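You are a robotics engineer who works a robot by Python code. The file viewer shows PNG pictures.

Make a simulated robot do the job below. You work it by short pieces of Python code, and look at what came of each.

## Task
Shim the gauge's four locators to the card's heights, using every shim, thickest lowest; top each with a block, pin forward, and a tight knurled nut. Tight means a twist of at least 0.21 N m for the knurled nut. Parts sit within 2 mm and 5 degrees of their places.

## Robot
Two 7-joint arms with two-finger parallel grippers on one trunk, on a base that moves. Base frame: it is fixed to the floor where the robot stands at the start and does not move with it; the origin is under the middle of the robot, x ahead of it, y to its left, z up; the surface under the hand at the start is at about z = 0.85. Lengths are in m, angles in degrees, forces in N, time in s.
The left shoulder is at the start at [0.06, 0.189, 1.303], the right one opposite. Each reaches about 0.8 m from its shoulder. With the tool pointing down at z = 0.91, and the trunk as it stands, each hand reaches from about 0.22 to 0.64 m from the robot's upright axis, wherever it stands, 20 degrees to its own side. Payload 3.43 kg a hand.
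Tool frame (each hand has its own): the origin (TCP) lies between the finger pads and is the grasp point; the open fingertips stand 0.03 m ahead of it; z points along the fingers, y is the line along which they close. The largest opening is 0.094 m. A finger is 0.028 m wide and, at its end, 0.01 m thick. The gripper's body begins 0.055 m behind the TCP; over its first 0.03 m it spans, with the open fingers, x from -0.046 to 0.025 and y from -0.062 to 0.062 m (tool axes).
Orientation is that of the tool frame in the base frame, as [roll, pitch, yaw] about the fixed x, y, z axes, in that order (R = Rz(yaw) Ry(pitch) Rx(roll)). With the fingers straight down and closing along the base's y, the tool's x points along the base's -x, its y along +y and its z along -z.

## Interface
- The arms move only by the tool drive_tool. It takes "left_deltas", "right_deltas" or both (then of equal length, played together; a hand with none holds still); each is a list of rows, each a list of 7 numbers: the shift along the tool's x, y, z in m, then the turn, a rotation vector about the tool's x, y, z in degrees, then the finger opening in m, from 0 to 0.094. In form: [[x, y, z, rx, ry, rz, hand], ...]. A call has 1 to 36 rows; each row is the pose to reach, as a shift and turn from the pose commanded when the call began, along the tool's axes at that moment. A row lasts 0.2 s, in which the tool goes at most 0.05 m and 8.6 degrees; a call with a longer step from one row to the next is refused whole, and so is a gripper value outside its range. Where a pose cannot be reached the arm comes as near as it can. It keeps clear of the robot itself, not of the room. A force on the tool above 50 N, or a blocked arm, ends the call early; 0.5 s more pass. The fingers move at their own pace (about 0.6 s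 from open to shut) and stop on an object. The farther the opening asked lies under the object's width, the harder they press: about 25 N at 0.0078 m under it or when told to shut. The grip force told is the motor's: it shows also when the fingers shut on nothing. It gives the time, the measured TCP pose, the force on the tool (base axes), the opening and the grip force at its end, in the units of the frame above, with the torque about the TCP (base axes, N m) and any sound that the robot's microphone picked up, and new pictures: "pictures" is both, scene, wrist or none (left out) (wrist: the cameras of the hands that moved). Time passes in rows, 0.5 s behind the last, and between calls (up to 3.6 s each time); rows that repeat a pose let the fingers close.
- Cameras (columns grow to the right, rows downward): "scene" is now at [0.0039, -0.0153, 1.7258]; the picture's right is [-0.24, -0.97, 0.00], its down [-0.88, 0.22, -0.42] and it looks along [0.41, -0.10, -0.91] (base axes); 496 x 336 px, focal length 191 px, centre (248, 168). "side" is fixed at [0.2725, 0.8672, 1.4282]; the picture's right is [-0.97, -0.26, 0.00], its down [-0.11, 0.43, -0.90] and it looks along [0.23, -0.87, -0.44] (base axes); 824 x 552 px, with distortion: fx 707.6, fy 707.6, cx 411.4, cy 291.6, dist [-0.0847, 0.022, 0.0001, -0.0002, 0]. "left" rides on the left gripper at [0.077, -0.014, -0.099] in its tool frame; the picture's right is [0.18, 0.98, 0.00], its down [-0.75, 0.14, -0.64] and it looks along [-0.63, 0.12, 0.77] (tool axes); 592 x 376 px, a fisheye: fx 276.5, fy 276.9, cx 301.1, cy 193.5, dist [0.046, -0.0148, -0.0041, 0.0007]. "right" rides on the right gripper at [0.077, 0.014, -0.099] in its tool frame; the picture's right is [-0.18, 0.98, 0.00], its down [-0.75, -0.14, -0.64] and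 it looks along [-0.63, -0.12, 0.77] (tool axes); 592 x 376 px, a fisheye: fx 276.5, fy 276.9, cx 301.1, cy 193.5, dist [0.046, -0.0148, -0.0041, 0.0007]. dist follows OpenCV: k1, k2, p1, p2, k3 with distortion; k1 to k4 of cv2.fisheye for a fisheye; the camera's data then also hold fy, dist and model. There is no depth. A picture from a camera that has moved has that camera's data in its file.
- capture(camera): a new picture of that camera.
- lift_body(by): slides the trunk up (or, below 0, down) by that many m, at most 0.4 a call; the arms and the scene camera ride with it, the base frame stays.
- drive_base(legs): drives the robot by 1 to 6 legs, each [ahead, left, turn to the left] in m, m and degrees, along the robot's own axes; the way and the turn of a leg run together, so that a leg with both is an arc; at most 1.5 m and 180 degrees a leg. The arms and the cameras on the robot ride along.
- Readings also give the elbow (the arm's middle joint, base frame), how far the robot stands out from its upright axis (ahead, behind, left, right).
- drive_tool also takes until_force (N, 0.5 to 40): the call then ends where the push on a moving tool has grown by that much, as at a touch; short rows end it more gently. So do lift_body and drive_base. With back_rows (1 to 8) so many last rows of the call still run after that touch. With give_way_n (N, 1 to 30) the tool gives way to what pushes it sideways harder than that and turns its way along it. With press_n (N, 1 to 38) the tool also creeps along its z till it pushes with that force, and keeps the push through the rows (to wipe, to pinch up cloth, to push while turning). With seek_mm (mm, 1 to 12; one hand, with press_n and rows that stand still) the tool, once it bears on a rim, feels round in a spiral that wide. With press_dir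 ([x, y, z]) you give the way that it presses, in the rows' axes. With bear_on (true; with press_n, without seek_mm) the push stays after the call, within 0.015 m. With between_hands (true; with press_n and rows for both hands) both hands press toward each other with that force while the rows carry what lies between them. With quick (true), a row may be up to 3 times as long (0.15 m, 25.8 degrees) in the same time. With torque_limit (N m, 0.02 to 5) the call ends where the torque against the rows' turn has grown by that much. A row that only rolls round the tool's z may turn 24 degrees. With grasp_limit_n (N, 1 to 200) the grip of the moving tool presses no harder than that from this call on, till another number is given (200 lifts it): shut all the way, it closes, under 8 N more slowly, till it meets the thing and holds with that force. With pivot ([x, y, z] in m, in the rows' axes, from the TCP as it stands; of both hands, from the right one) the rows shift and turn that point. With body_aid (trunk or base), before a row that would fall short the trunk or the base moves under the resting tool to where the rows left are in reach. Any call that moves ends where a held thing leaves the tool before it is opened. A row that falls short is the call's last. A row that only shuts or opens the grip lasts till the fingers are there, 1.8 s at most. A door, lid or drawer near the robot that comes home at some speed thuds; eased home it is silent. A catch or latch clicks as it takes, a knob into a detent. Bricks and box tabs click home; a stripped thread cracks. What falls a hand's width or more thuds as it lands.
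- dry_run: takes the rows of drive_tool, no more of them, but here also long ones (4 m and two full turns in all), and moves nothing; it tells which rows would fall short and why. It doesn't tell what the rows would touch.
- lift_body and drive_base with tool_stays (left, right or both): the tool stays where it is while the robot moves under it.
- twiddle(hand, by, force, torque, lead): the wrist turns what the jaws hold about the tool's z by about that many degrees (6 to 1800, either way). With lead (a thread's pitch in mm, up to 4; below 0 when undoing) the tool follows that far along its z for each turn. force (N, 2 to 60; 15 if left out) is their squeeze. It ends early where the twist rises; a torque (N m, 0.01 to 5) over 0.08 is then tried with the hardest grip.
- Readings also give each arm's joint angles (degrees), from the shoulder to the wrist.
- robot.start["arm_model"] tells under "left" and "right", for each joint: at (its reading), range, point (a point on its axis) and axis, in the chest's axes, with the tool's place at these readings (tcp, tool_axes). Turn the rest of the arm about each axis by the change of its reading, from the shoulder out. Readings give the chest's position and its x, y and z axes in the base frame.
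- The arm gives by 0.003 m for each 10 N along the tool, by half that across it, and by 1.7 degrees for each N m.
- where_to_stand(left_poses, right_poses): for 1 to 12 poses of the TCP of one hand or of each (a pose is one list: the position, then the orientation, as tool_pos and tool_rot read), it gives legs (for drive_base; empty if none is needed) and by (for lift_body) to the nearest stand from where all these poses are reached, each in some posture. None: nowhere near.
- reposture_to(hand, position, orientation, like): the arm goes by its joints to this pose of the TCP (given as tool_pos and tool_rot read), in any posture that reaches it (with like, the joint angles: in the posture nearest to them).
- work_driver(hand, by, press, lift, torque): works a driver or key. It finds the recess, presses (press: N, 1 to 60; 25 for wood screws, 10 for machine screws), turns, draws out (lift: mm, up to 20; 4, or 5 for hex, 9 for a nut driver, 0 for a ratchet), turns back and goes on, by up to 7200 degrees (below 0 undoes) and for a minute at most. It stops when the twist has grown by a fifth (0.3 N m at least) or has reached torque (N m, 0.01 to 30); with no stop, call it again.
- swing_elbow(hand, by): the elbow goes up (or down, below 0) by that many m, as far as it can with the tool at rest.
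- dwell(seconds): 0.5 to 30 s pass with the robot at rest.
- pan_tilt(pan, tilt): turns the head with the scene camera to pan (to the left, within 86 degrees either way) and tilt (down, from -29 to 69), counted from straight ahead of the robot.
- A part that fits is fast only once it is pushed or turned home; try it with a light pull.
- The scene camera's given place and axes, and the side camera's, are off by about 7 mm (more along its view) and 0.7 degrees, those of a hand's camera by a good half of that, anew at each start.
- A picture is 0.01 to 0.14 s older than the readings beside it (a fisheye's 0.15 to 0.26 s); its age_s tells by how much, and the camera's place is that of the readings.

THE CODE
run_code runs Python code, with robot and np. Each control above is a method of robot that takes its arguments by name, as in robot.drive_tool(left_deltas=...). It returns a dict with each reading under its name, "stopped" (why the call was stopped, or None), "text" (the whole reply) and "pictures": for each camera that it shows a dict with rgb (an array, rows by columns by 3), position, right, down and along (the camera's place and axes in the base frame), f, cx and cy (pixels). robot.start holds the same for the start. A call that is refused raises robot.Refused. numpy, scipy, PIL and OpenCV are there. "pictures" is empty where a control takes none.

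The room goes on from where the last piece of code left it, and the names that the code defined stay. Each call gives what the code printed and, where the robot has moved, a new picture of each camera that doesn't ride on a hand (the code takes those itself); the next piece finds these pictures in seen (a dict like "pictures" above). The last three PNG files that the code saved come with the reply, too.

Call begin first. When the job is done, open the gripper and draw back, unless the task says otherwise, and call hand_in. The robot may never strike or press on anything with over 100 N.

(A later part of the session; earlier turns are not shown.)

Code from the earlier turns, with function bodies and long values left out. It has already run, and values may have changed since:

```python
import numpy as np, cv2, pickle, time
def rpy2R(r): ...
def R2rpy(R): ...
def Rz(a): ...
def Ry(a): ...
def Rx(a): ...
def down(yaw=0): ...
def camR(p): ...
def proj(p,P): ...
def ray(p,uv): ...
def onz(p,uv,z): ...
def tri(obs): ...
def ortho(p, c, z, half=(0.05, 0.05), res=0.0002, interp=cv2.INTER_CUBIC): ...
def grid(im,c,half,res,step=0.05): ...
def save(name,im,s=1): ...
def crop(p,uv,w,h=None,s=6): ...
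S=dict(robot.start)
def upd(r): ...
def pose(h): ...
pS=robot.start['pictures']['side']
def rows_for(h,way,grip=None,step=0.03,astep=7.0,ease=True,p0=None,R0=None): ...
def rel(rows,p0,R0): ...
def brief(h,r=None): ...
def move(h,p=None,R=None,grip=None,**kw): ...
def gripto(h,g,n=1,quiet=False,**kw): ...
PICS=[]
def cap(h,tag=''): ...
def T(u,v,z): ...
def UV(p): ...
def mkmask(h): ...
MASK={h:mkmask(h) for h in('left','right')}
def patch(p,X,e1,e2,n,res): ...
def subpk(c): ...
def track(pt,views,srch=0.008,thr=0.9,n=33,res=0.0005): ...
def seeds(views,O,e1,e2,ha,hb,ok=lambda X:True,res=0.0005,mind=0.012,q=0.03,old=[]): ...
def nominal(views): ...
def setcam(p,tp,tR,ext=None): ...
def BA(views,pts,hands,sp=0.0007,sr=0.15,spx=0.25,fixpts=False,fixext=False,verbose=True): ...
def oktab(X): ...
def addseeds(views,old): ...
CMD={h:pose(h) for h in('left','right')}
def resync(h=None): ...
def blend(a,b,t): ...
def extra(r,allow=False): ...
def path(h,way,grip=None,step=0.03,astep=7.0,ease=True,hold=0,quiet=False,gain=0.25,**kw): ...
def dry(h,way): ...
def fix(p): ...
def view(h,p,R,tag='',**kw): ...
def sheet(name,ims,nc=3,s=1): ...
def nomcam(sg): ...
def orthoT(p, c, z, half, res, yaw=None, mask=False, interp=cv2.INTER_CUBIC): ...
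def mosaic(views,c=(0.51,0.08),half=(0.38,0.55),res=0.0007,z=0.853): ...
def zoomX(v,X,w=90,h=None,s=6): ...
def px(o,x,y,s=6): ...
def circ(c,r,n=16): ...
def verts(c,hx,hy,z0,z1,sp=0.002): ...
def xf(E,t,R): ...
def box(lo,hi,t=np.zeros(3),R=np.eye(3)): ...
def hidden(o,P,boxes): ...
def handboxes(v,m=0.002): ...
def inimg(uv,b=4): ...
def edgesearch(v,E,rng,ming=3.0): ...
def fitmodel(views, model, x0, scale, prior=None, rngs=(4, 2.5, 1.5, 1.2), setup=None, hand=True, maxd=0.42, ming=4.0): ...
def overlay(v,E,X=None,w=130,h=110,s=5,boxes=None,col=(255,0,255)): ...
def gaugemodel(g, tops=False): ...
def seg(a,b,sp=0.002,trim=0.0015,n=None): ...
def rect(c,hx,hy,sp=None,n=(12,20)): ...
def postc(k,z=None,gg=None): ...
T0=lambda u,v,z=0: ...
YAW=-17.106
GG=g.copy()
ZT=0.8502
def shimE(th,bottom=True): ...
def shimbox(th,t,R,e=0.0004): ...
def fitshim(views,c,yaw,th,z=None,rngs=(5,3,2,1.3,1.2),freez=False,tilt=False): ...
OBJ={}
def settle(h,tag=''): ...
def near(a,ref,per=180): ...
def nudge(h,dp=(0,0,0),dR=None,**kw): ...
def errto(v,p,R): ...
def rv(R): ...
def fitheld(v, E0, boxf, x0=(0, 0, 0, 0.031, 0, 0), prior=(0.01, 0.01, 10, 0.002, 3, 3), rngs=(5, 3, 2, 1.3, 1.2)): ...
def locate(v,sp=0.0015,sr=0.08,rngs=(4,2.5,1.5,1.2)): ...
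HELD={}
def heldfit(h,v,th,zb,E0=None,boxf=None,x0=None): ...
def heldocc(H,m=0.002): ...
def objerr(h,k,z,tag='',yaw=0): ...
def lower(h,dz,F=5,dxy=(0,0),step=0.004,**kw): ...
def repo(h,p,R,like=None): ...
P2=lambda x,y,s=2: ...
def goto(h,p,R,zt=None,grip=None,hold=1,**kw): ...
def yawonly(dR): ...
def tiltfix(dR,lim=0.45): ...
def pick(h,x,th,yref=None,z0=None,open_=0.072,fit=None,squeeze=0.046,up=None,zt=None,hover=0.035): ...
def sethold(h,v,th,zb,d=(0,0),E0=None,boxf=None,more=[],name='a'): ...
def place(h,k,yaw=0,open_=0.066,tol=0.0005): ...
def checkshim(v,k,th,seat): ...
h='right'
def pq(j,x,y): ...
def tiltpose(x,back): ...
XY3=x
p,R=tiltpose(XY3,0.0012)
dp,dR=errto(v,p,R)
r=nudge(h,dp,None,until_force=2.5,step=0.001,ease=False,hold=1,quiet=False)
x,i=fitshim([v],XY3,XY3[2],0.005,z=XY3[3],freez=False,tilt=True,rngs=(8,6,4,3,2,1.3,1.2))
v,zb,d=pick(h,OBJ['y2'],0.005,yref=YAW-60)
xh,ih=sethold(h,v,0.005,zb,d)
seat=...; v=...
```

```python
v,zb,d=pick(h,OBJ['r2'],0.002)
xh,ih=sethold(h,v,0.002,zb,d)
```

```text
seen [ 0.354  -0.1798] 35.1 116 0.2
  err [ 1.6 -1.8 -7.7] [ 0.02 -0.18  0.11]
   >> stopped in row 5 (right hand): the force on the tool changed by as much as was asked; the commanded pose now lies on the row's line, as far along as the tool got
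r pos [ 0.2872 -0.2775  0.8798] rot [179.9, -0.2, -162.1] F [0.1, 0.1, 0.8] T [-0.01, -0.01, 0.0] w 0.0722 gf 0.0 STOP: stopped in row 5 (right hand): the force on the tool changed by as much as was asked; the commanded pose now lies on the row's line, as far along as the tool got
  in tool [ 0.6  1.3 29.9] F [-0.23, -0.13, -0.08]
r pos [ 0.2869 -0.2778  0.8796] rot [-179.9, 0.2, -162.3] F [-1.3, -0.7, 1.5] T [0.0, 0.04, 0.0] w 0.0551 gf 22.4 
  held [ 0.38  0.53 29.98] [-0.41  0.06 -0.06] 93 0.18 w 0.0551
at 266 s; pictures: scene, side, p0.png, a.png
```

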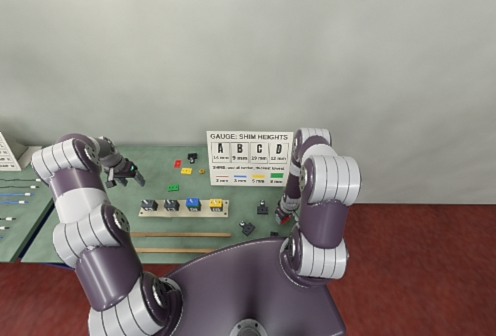

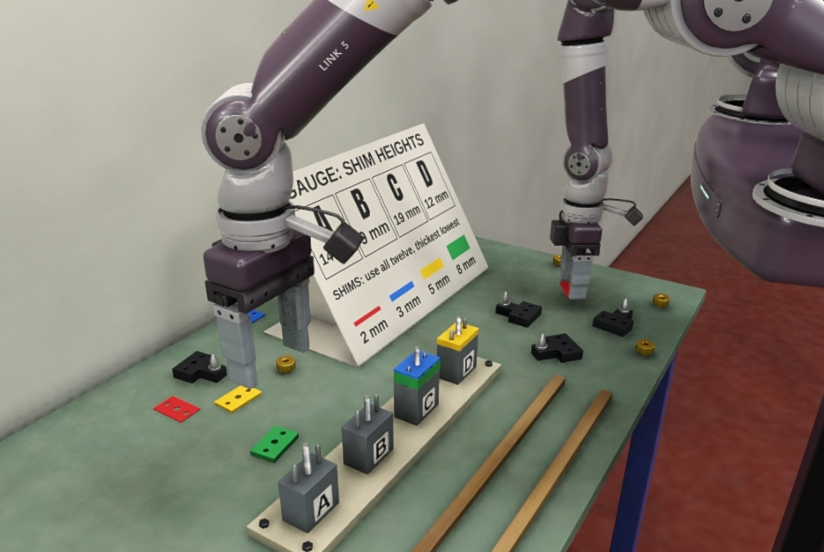

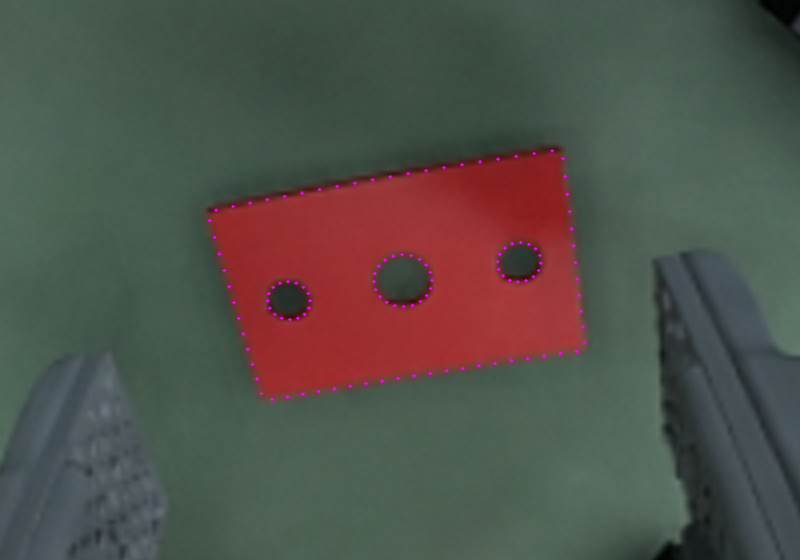

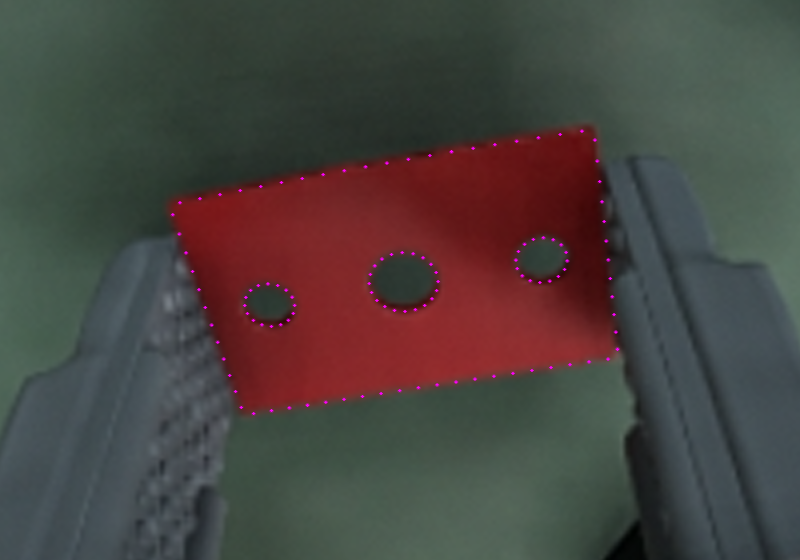

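```python
v,seat=place(h,'D'); checkshim(v,'D',0.002,seat)
KB={'k1':(0.400,-0.087,0),'k2':(0.307,-0.012,45),'k3':(0.260,-0.133,-100)}
VK=[view(h,T(0.38,-0.06,0.99),down(YAW),grip=0.094),view(h,T(0.36,-0.08,0.98),down(YAW+90)),view(h,T(0.33,-0.10,0.98),down(YAW-70))]
sheet('a',[crop(q,proj(q,T(0.41,-0.087,0.87)),130,130,5)[0] for q in VK]+[crop(q,proj(q,T(0.315,-0.005,0.87)),130,130,5)[0] for q in VK])
```

```text
loc [-0.74 -0.43  0.16] [0.04 0.06 0.03] 266 0.12 | obj err uvz [ 0.08 -0.18 -3.38] rot [-0.22  0.04 -0.19]
  slip [ 0.4 -0. ] 0.32
  loc [ 0.04 -0.03 -0.11] [ 0.   -0.04  0.03] 261 0.12 | obj err uvz [-0.45  0.39 -0.47] rot [-0.12 -0.08  0.3 ]
  loc [-0.44  0.06 -0.6 ] [-0.02  0.01  0.12] 261 0.12 | obj err uvz [ 0.94  0.1  -0.44] rot [-0.05 -0.07 -0.19]
  loc [-0.39  0.01 -0.63] [-0.02  0.02  0.12] 262 0.12 | obj err uvz [ 0.87  0.14 -0.42] rot [-0.05 -0.07 -0.19]
  loc [-0.14 -0.46 -0.36] [-0.03 -0.    0.06] 261 0.12 | obj err uvz [ 0.1  -0.09 -0.44] rot [-0.02  0.39  0.31]
  loc [-0.8  -0.06 -0.2 ] [ 0.05  0.02 -0.01] 250 0.11 | obj err uvz [ -0.22  -0.41 -18.71] rot [-0.05  0.42  0.3 ]
  loc [-0.44  0.21 -0.37] [0.01 0.04 0.02] 234 0.11 | obj err uvz [-0.09  0.34 -7.14] rot [0.   0.3  0.31]
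  loc [-0.74  0.31  0.22] [0.05 0.01 0.05] 228 0.11 | obj err uvz [-0.35  0.48 -0.96] rot [-0.04  0.33  0.32]
  rests [-0.92 -0.05  0.92] -0.7 0.22 {'A': 0.0, 'B': 0.0, 'C': 0.019, 'D': 0.012}
98 aim [ 0.3455 -0.1691  0.99  ] err [ 2.  -1.8  0.7] rot [-0.08 -0.24 -0.19]
99 aim [ 0.3205 -0.1824  0.98  ] err [ 1.4 -1.3  1.6] rot [-0.02 -0.02 -0.41]
100 aim [ 0.286  -0.1926  0.98  ] err [-0.6 -2.1 -1.2] rot [ 0.02 -0.01  0.05]
at 298 s; pictures: scene, side, b.png, c.png, a.png
```

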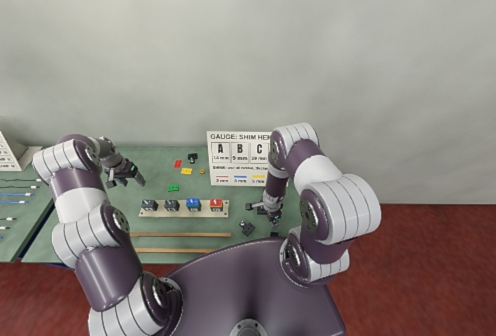

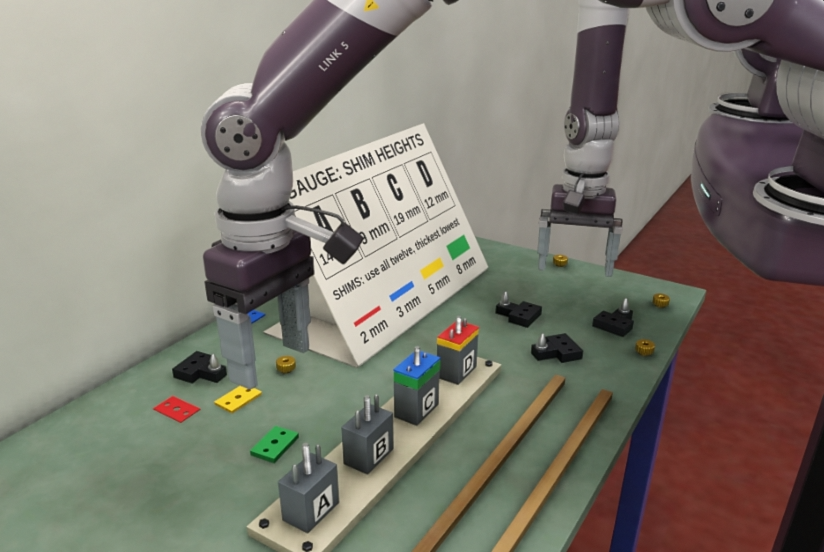

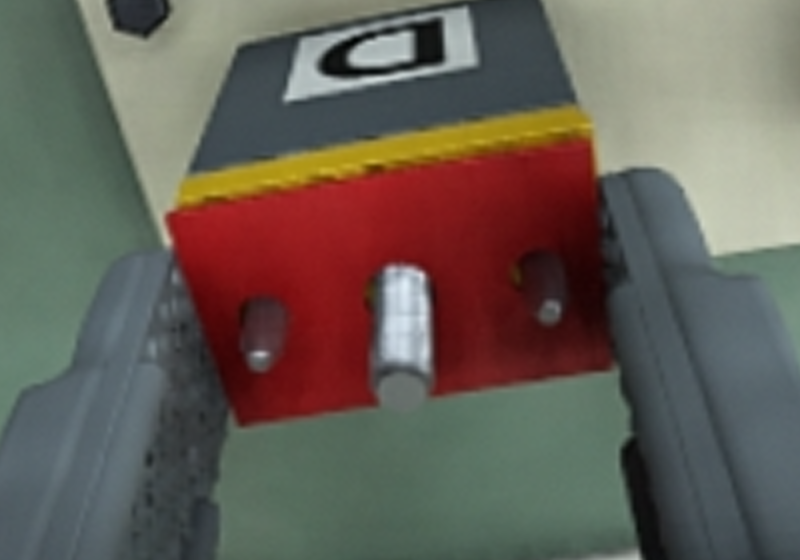

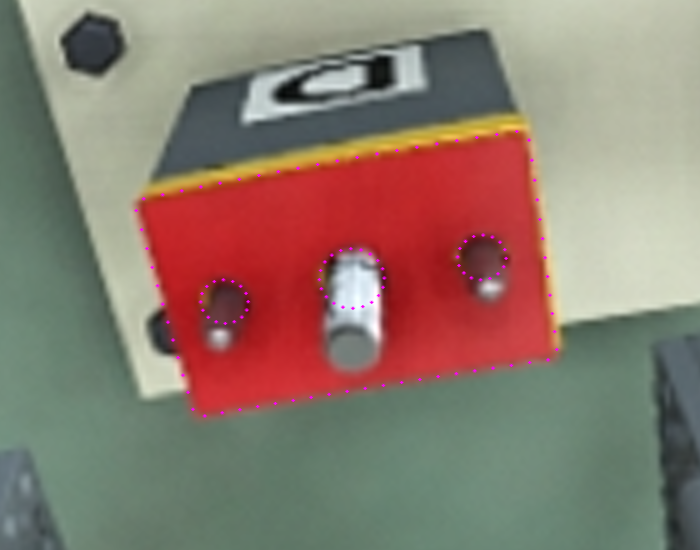

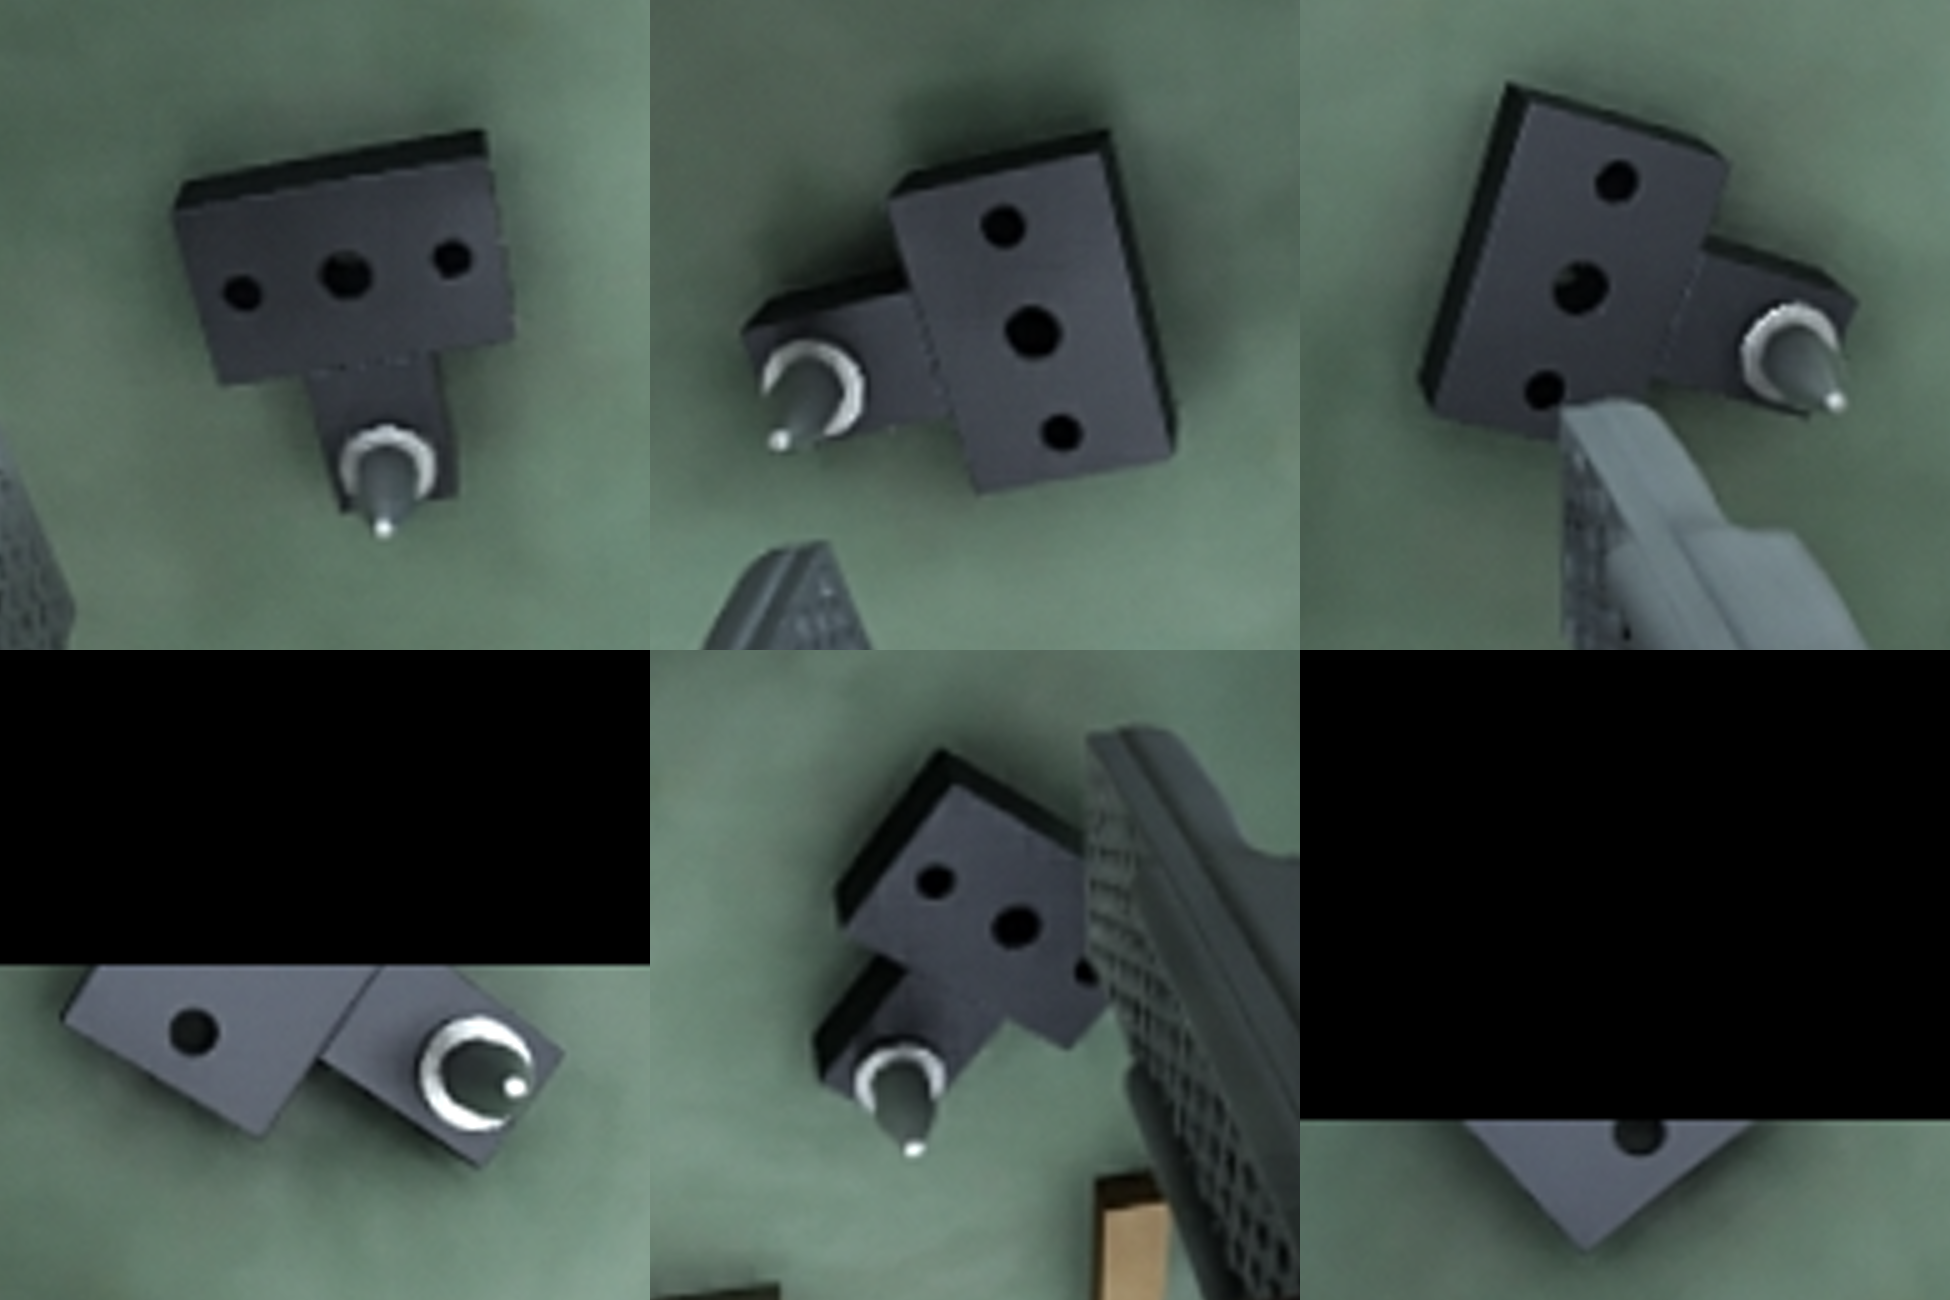

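```python
def blockE(H=0.016,nx=0.050,ny=0.012,px_=0.040,pr=0.009,pz=0.003,pin=True):
    E=[rect([0,0,H],0.018,0.028),circ([0,0,H],0.0047,20),circ([0,0.019,H],0.0035,16),circ([0,-0.019,H],0.0035,16),rect([0,0,0],0.018,0.028)]
    E=np.vstack(E); E=E[~((E[:,0]>0.0179)&(np.abs(E[:,1])<0.0135))]
    N=[]
    for z in(0,H): N+=[seg([0.018,s*ny,z],[nx,s*ny,z],n=10) for s in(-1,1)]+[seg([nx,-ny,z],[nx,ny,z],n=8)]
    if pin: N.append(circ([px_,0,H+pz],pr,20))
    return np.vstack([E]+N)
def blockB(t,R,H=0.016,e=0.0004):
    return [shimbox(H,t,R),box([0.01,-0.012+e,-0.001],[0.05-e,0.012-e,H-e],t,R),box([0.034,-0.006,H],[0.046,0.006,H+0.03],t,R)]
def m(x):
    t=np.array([x[0],x[1],ZT]); R=Rz(x[2]); return xf(blockE(*x[3:]),t,R),blockB(t,R,x[3])
c=T(0.4015,-0.084,0)
x,i=fitmodel(VK+[PICS[14],PICS[13]],m,[c[0],c[1],YAW,0.016,0.05,0.012,0.04,0.009,0.003],[1e-3,1e-3,.3]+[1e-3]*6,rngs=(6,4,3,2,1.3,1.2)); print(UV([x[0],x[1],0]),x[2]-YAW,x[3:]*1000,i['med'])
E,B=m(x); sheet('a',[overlay(q,E,None,120,120,5,B) for q in VK])
os_=[crop(q,proj(q,T(0.41,-0.087,0.87)),130,130,5)[1] for q in VK]
X,e=tri([(VK[j],np.array(os_[j])+(np.array([a%650,b])-2)/5) for j,(a,b) in enumerate([(383,527),(779,440),(1834,401)])]); print('pin tip',Rz(-x[2])@(X-[x[0],x[1],ZT]),e)
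BK=x[3:].copy(); OBJ['k1']=np.r_[x[:3],ZT,0,0]
# nut
def nutE(r=0.0145,H=0.015,rh=0.0045): return np.vstack([circ([0,0,H],r,40),circ([0,0,H],rh,20)])
ims=[]
for n,(u,v_) in dict(n1=(0.437,-0.326),n2=(0.213,-0.262),n3=(0.19,-0.07),n4=(0.635,0.255)).items():
    c=T(u,v_,0.865)
    vs=[q for q in PICS if q['h'] in MASK and 'etp' in q and inimg(proj(q,c[None]),20)[0] and not hidden(q['position'],c[None],handboxes(q,0.01))[0]]
    vs=sorted(vs,key=lambda q:np.linalg.norm(q['position']-c))[:5]
    ims+=[crop(q,proj(q,c),60,60,6)[0] for q in vs]; print(n,[(q['id'],round(np.linalg.norm(q['position']-c),2)) for q in vs])
sheet('b',ims,5)
```

```text
[ 0.4015 -0.0827  0.    ] -1.0048764554852205 [17.0962 49.7626 11.6009 38.6654  8.9051  3.4442] 0.3377116965900589
pin tip [0.0384 0.0001 0.0404] [array([-0.48,  0.  ]), array([ 0.96, -0.5 ]), array([ 1.28, -0.07])]
n1 [(40, np.float64(0.14)), (39, np.float64(0.14)), (41, np.float64(0.16)), (38, np.float64(0.17)), (87, np.float64(0.22))]
n2 [(77, np.float64(0.17)), (76, np.float64(0.17)), (78, np.float64(0.19)), (75, np.float64(0.19)), (14, np.float64(0.38))]
n3 [(100, np.float64(0.26)), (99, np.float64(0.28)), (65, np.float64(0.28)), (64, np.float64(0.29)), (66, np.float64(0.3))]
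n4 [(10, np.float64(0.35)), (7, np.float64(0.36)), (73, np.float64(0.36)), (72, np.float64(0.37)), (5, np.float64(0.37))]
at 298 s; pictures: a.png, b.png
```

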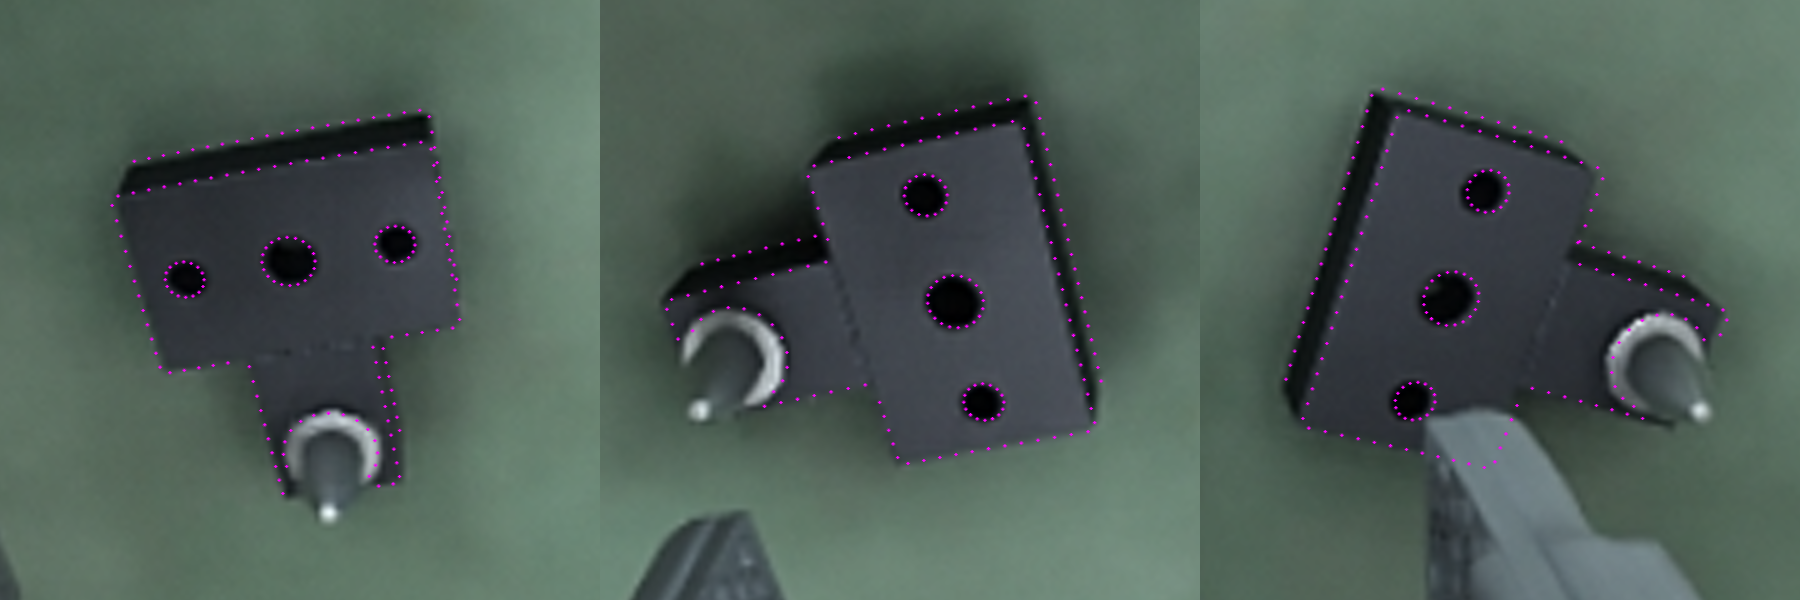

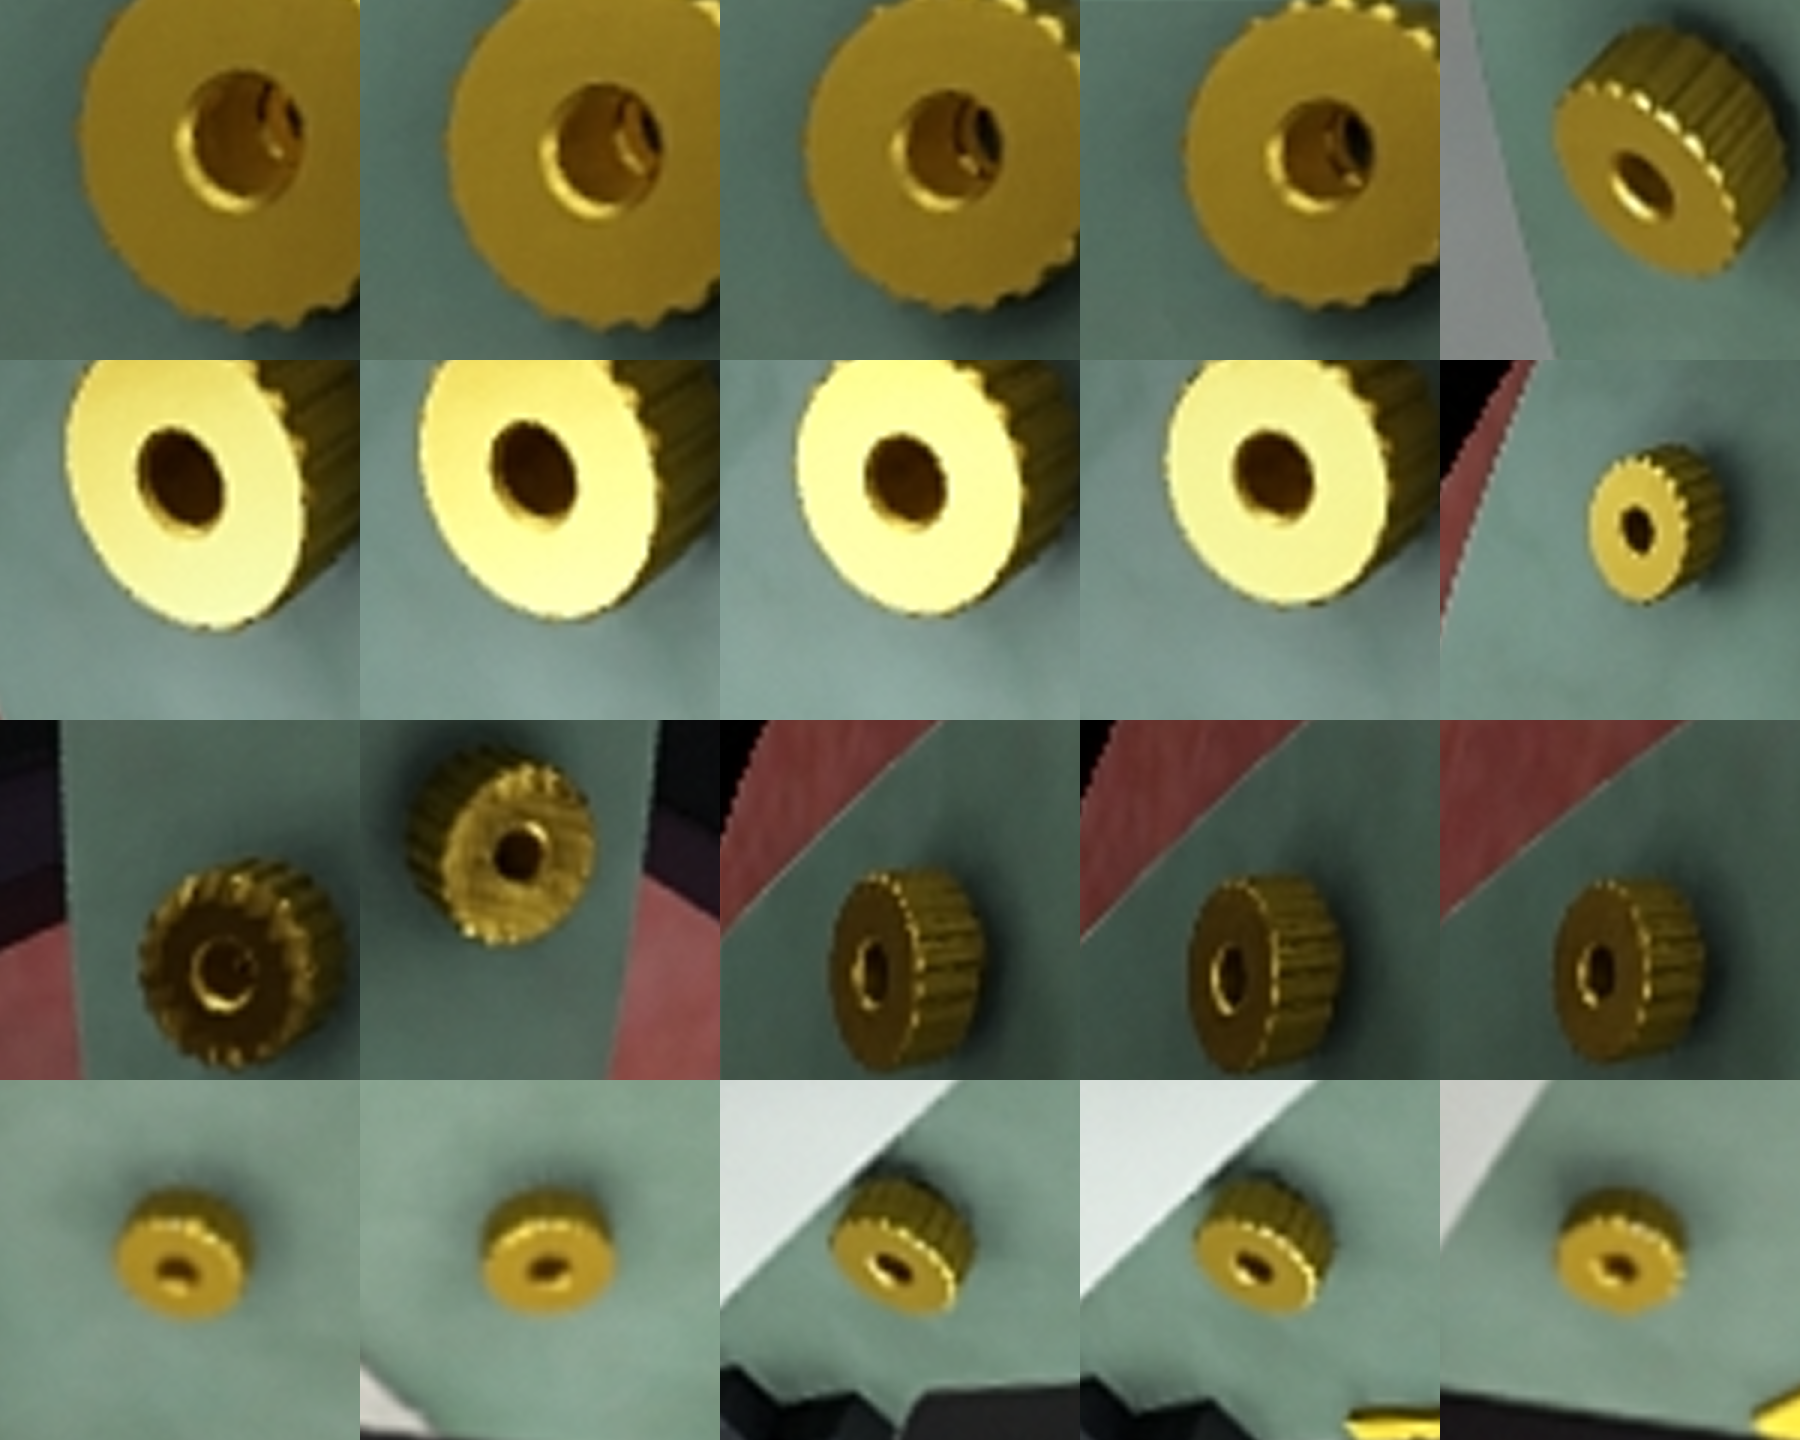

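```python
def stand(): 
    x,y,a=S['robot x, y, heading']; return np.r_[UV([x,y,0])[:2],a-YAW]
def rob(x,y,z):
    X,Y,a=S['robot x, y, heading']; return np.array([X,Y,0])+Rz(a)@np.array([x,y,z])
def head(): return S['robot x, y, heading'][2]
def drive(legs,**kw):
    r=upd(robot.drive_base(legs=[[float(a) for a in l] for l in legs],**kw)); extra(r); resync(); print('stand',stand(),'stopped',r['stopped'],'out',S['stands out'],'chest z',S['chest position'][2]); return r
def driveto(u,v_,**kw):
    X,Y,a=S['robot x, y, heading']; d=Rz(-a)@(T(u,v_,0)-[X,Y,0]); return drive([[d[0],d[1],0]],**kw)
def turnto(a,**kw): return drive([[0,0,YAW+a-head()]],**kw)
def lift(by,**kw):
    r=upd(robot.lift_body(by=float(by),**kw)); extra(r); resync(); print('chest z',S['chest position'][2],r['stopped']); return r
path('right',[(CMD['right'][0]*[1,1,0]+[0,0,1.08],None),(rob(0.33,-0.22,1.15),down(head()))])
move('left',rob(0.38,0.22,1.12),down(head()))
turnto(0); driveto(0.09,0.24)
r=upd(robot.pan_tilt(pan=0,tilt=55))
```

```text
r pos [ 0.3253 -0.2212  1.1517] rot [-179.9, 0.0, 179.7] F [0.4, 0.2, -0.8] T [0.0, 0.02, -0.01] w 0.0941 gf 0.0 
l pos [0.3775 0.219  1.1199] rot [180.0, 0.4, -180.0] F [-0.1, -0.7, 0.6] T [0.03, -0.02, -0.01] w 0.0667 gf 0.2 
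stand [0.0014 0.0011 0.106 ] stopped None out [0.423, 0.264, 0.268, 0.284] chest z 1.3186
stand [0.0925 0.2303 0.006 ] stopped None out [0.424, 0.252, 0.269, 0.283] chest z 1.3168
at 310 s; pictures: scene, side
```

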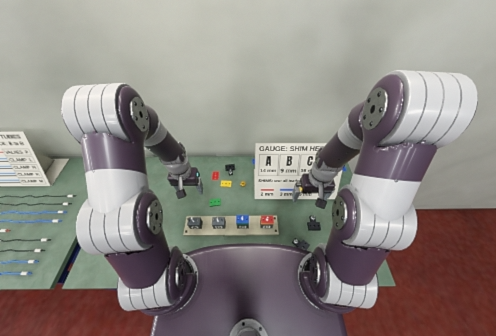

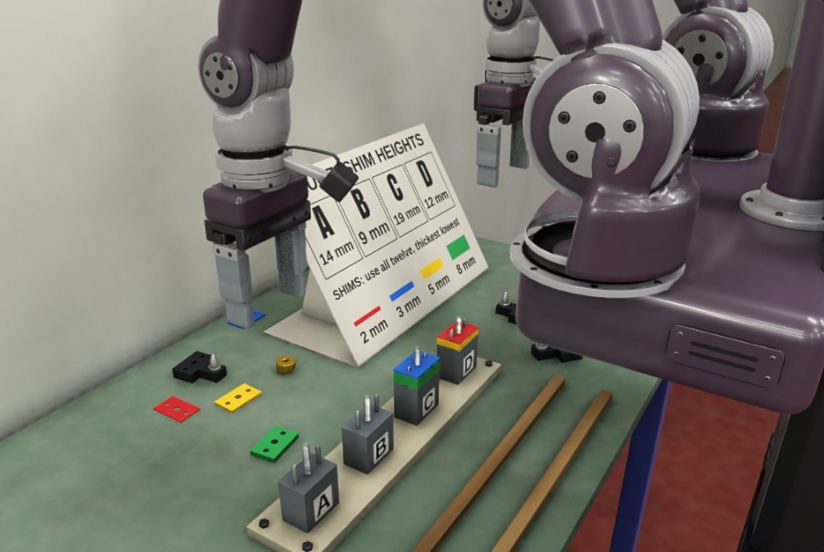

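```python
h='left'
v=view(h,T(0.42,0.42,1.04),down(YAW)); x,i=locate(v,sp=0.01,sr=0.5,rngs=(10,6,4,2.5,1.5,1.2)); print(x[:3]*1000,x[3:],i['n'],i['med'])
save('p1',overlay(v,i['E'],postc('B',0.92,GG),560,260,2,i['B']+handboxes(v)))
for y in (0.42,0.45,0.48):
    for uv in ([520,335.],[800,412.]):
        d=ray(pS,np.array(uv)); t=(y-UV(pS['position'])[1])/UV(d)[1]; print('chest low edge',UV(pS['position']+t*d))
if np.abs(x[:3]).max()<0.003 and i['med']<0.3:
    v,zb,d=pick(h,OBJ['g1'],0.008); xh,ih=sethold(h,v,0.008,zb,d)
    v,seat=place(h,'A'); checkshim(v,'A',0.008,seat)
```

```text
101 aim [0.525  0.2779 1.04  ] err [-1.1 -2.1 -0.8] rot [-0.   -0.12  0.16]
[-0.6283  0.5501  0.5786] [ 0.0821 -0.1764 -0.0459] 401 0.1360012179875103
chest low edge [0.2017 0.42   1.1309]
chest low edge [-0.0173  0.42    1.1331]
chest low edge [0.1897 0.45   1.1492]
chest low edge [-0.0159  0.45    1.1512]
chest low edge [0.1777 0.48   1.1674]
chest low edge [-0.0146  0.48    1.1693]
  seen [0.5309 0.3988] 7.8 137 0.2
  err [ 0.  -2.5 -5.1] [-0.01  0.06  0.08]
   >> stopped in row 7 (left hand): the force on the tool changed by as much as was asked; the commanded pose now lies on the row's line, as far along as the tool got
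l pos [0.6246 0.2232 0.8789] rot [180.0, 0.0, 170.5] F [0.2, 0.8, -0.2] T [0.0, -0.01, -0.01] w 0.0724 gf 0.1 STOP: stopped in row 7 (left hand): the force on the tool changed by as much as was asked; the commanded pose now lies on the row's line, as far along as the tool got
  in tool [-0.   0.9 30.2] F [0.55, -0.3, -0.12]
l pos [0.6247 0.2236 0.8816] rot [179.9, 0.0, 170.5] F [-0.7, -0.7, 0.3] T [0.02, -0.01, 0.0] w 0.0553 gf 22.1 
  held [-0.48  0.35 30.76] [-0.23 -0.02 -0.16] 111 0.2 w 0.0553
  loc [ 0.19  0.97 -0.69] [ 0.06 -0.01  0.07] 318 0.18 | obj err uvz [-1.19 -0.23 -5.63] rot [-0.08  0.08  0.14]
  slip [-0.04 -0.07] 0.22
  loc [-0.03 -0.36  0.55] [0.06 0.01 0.08] 305 0.18 | obj err uvz [ 1.   -0.56  0.1 ] rot [-0.11  0.11  0.13]
  loc [-0.56 -0.61 -0.14] [-0.   -0.03  0.13] 309 0.17 | obj err uvz [-0.07  0.26 -0.66] rot [-0.08  0.08  0.12]
  loc [-0.7  -0.26 -0.18] [ 0.02 -0.04  0.12] 295 0.17 | obj err uvz [  0.32  -0.4  -30.11] rot [-0.07  0.12  0.11]
  loc [-0.27  0.08  1.02] [ 0.07 -0.05  0.13] 282 0.16 | obj err uvz [  0.09  -0.41 -18.36] rot [-0.06  0.4  -0.04]
  loc [-0.13  0.6   1.  ] [ 0.14 -0.05 -0.01] 242 0.13 | obj err uvz [-0.11 -0.29  0.55] rot [-0.15  0.01  0.14]
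  rests [-0.13  0.14 -0.29] -0.41 0.19 {'A': 0.008, 'B': 0.0, 'C': 0.019, 'D': 0.012}
at 340 s; pictures: scene, side, a.png, b.png, c.png
```

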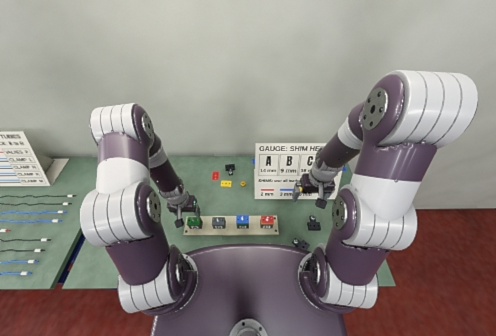

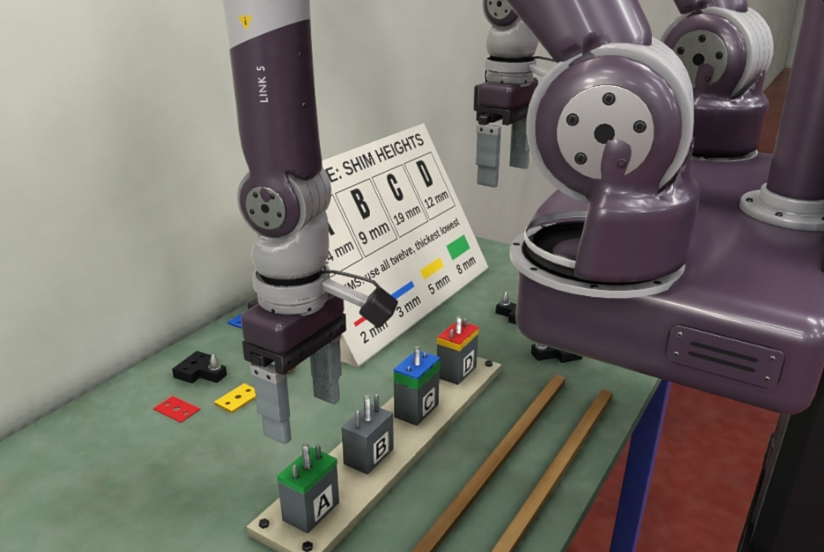

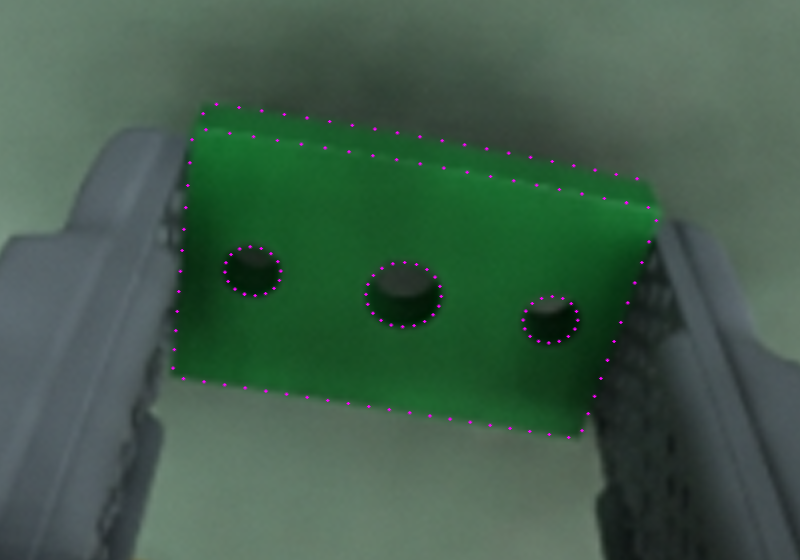

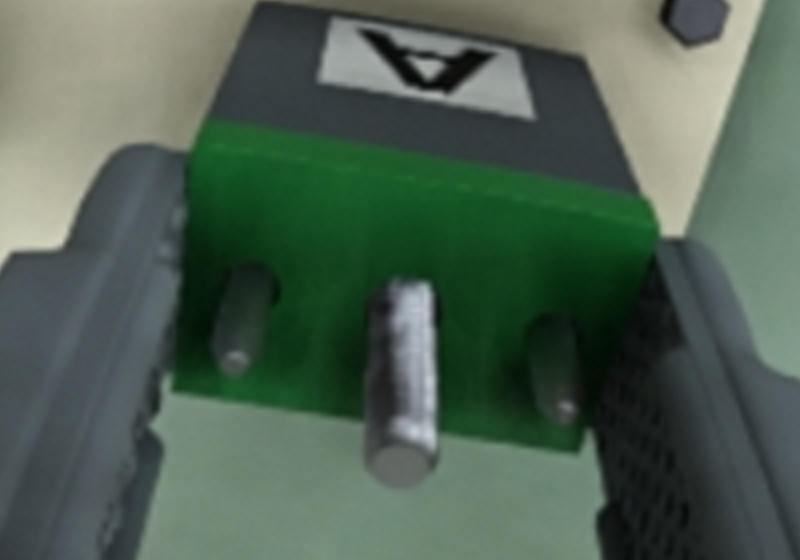

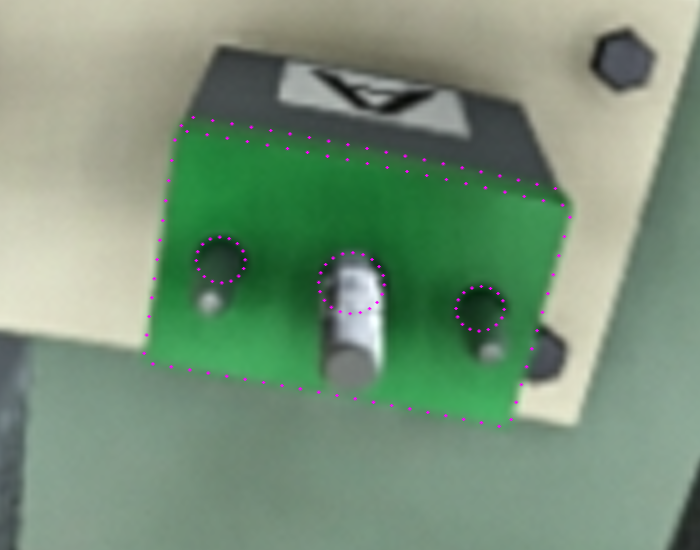

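```python
move('left',T(0.46,0.42,1.13),down(YAW),quiet=True); lift(-0.095)
v,zb,d=pick(h,OBJ['y1'],0.005,zt=1.0); xh,ih=sethold(h,v,0.005,zb,d); print(S['left_joint angles'])
v,seat=place(h,'B'); checkshim(v,'B',0.005,seat)
```

```text
chest z 1.2225 None
  seen [0.643  0.3482] -3.2 141 0.18
  err [ 0.6  1.  -6.7] [0.01 0.18 0.27]
   >> stopped in row 6 (left hand): the force on the tool changed by as much as was asked; the commanded pose now lies on the row's line, as far along as the tool got
l pos [0.7177 0.1447 0.8803] rot [-180.0, 0.1, 159.6] F [-0.7, -0.2, 0.9] T [-0.03, -0.02, 0.02] w 0.0722 gf 0.1 STOP: stopped in row 6 (left hand): the force on the tool changed by as much as was asked; the commanded pose now lies on the row's line, as far along as the tool got
  in tool [ 0.9 -0.9 29.8] F [0.03, 0.33, 0.07]
l pos [0.7177 0.1445 0.8803] rot [-180.0, 0.1, 159.6] F [-0.2, -0.1, 0.1] T [-0.01, 0.0, 0.01] w 0.0554 gf 21.7 
  held [ 0.31  0.4  30.49] [ 0.28  0.03 -0.25] 111 0.13 w 0.0554
[-8.1, 61.9, 14.2, 65.6, -0.1, 38.0, 4.7]
  loc [ 0.29  0.25 -0.26] [0.09 0.01 0.  ] 325 0.18 | obj err uvz [-0.89  0.01 -2.64] rot [-0.16  0.03  0.14]
  slip [ 0.08 -0.04] 0.16
  loc [ 0.24  0.7  -0.31] [ 0.09 -0.02  0.04] 322 0.17 | obj err uvz [-0.33  0.19  0.17] rot [-0.16  0.09  0.13]
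  loc [ 0.37 -0.39  0.14] [ 0.03 -0.01  0.05] 304 0.16 | obj err uvz [  0.13   0.02 -26.47] rot [-0.15  0.22  0.12]
  loc [-0.16  0.07 -0.31] [ 0.06 -0.16  0.03] 291 0.16 | obj err uvz [  0.06  -0.65 -18.05] rot [-0.1   0.48  0.06]
  loc [-0.13  0.43  0.17] [ 0.07 -0.05  0.01] 247 0.12 | obj err uvz [-0.07  0.35  0.47] rot [-0.12  0.24  0.11]
  rests [-0.18 -0.48 -0.32] 0.01 0.18 {'A': 0.008, 'B': 0.005, 'C': 0.019, 'D': 0.012}
at 370 s; pictures: scene, side, a.png, b.png, c.png
```

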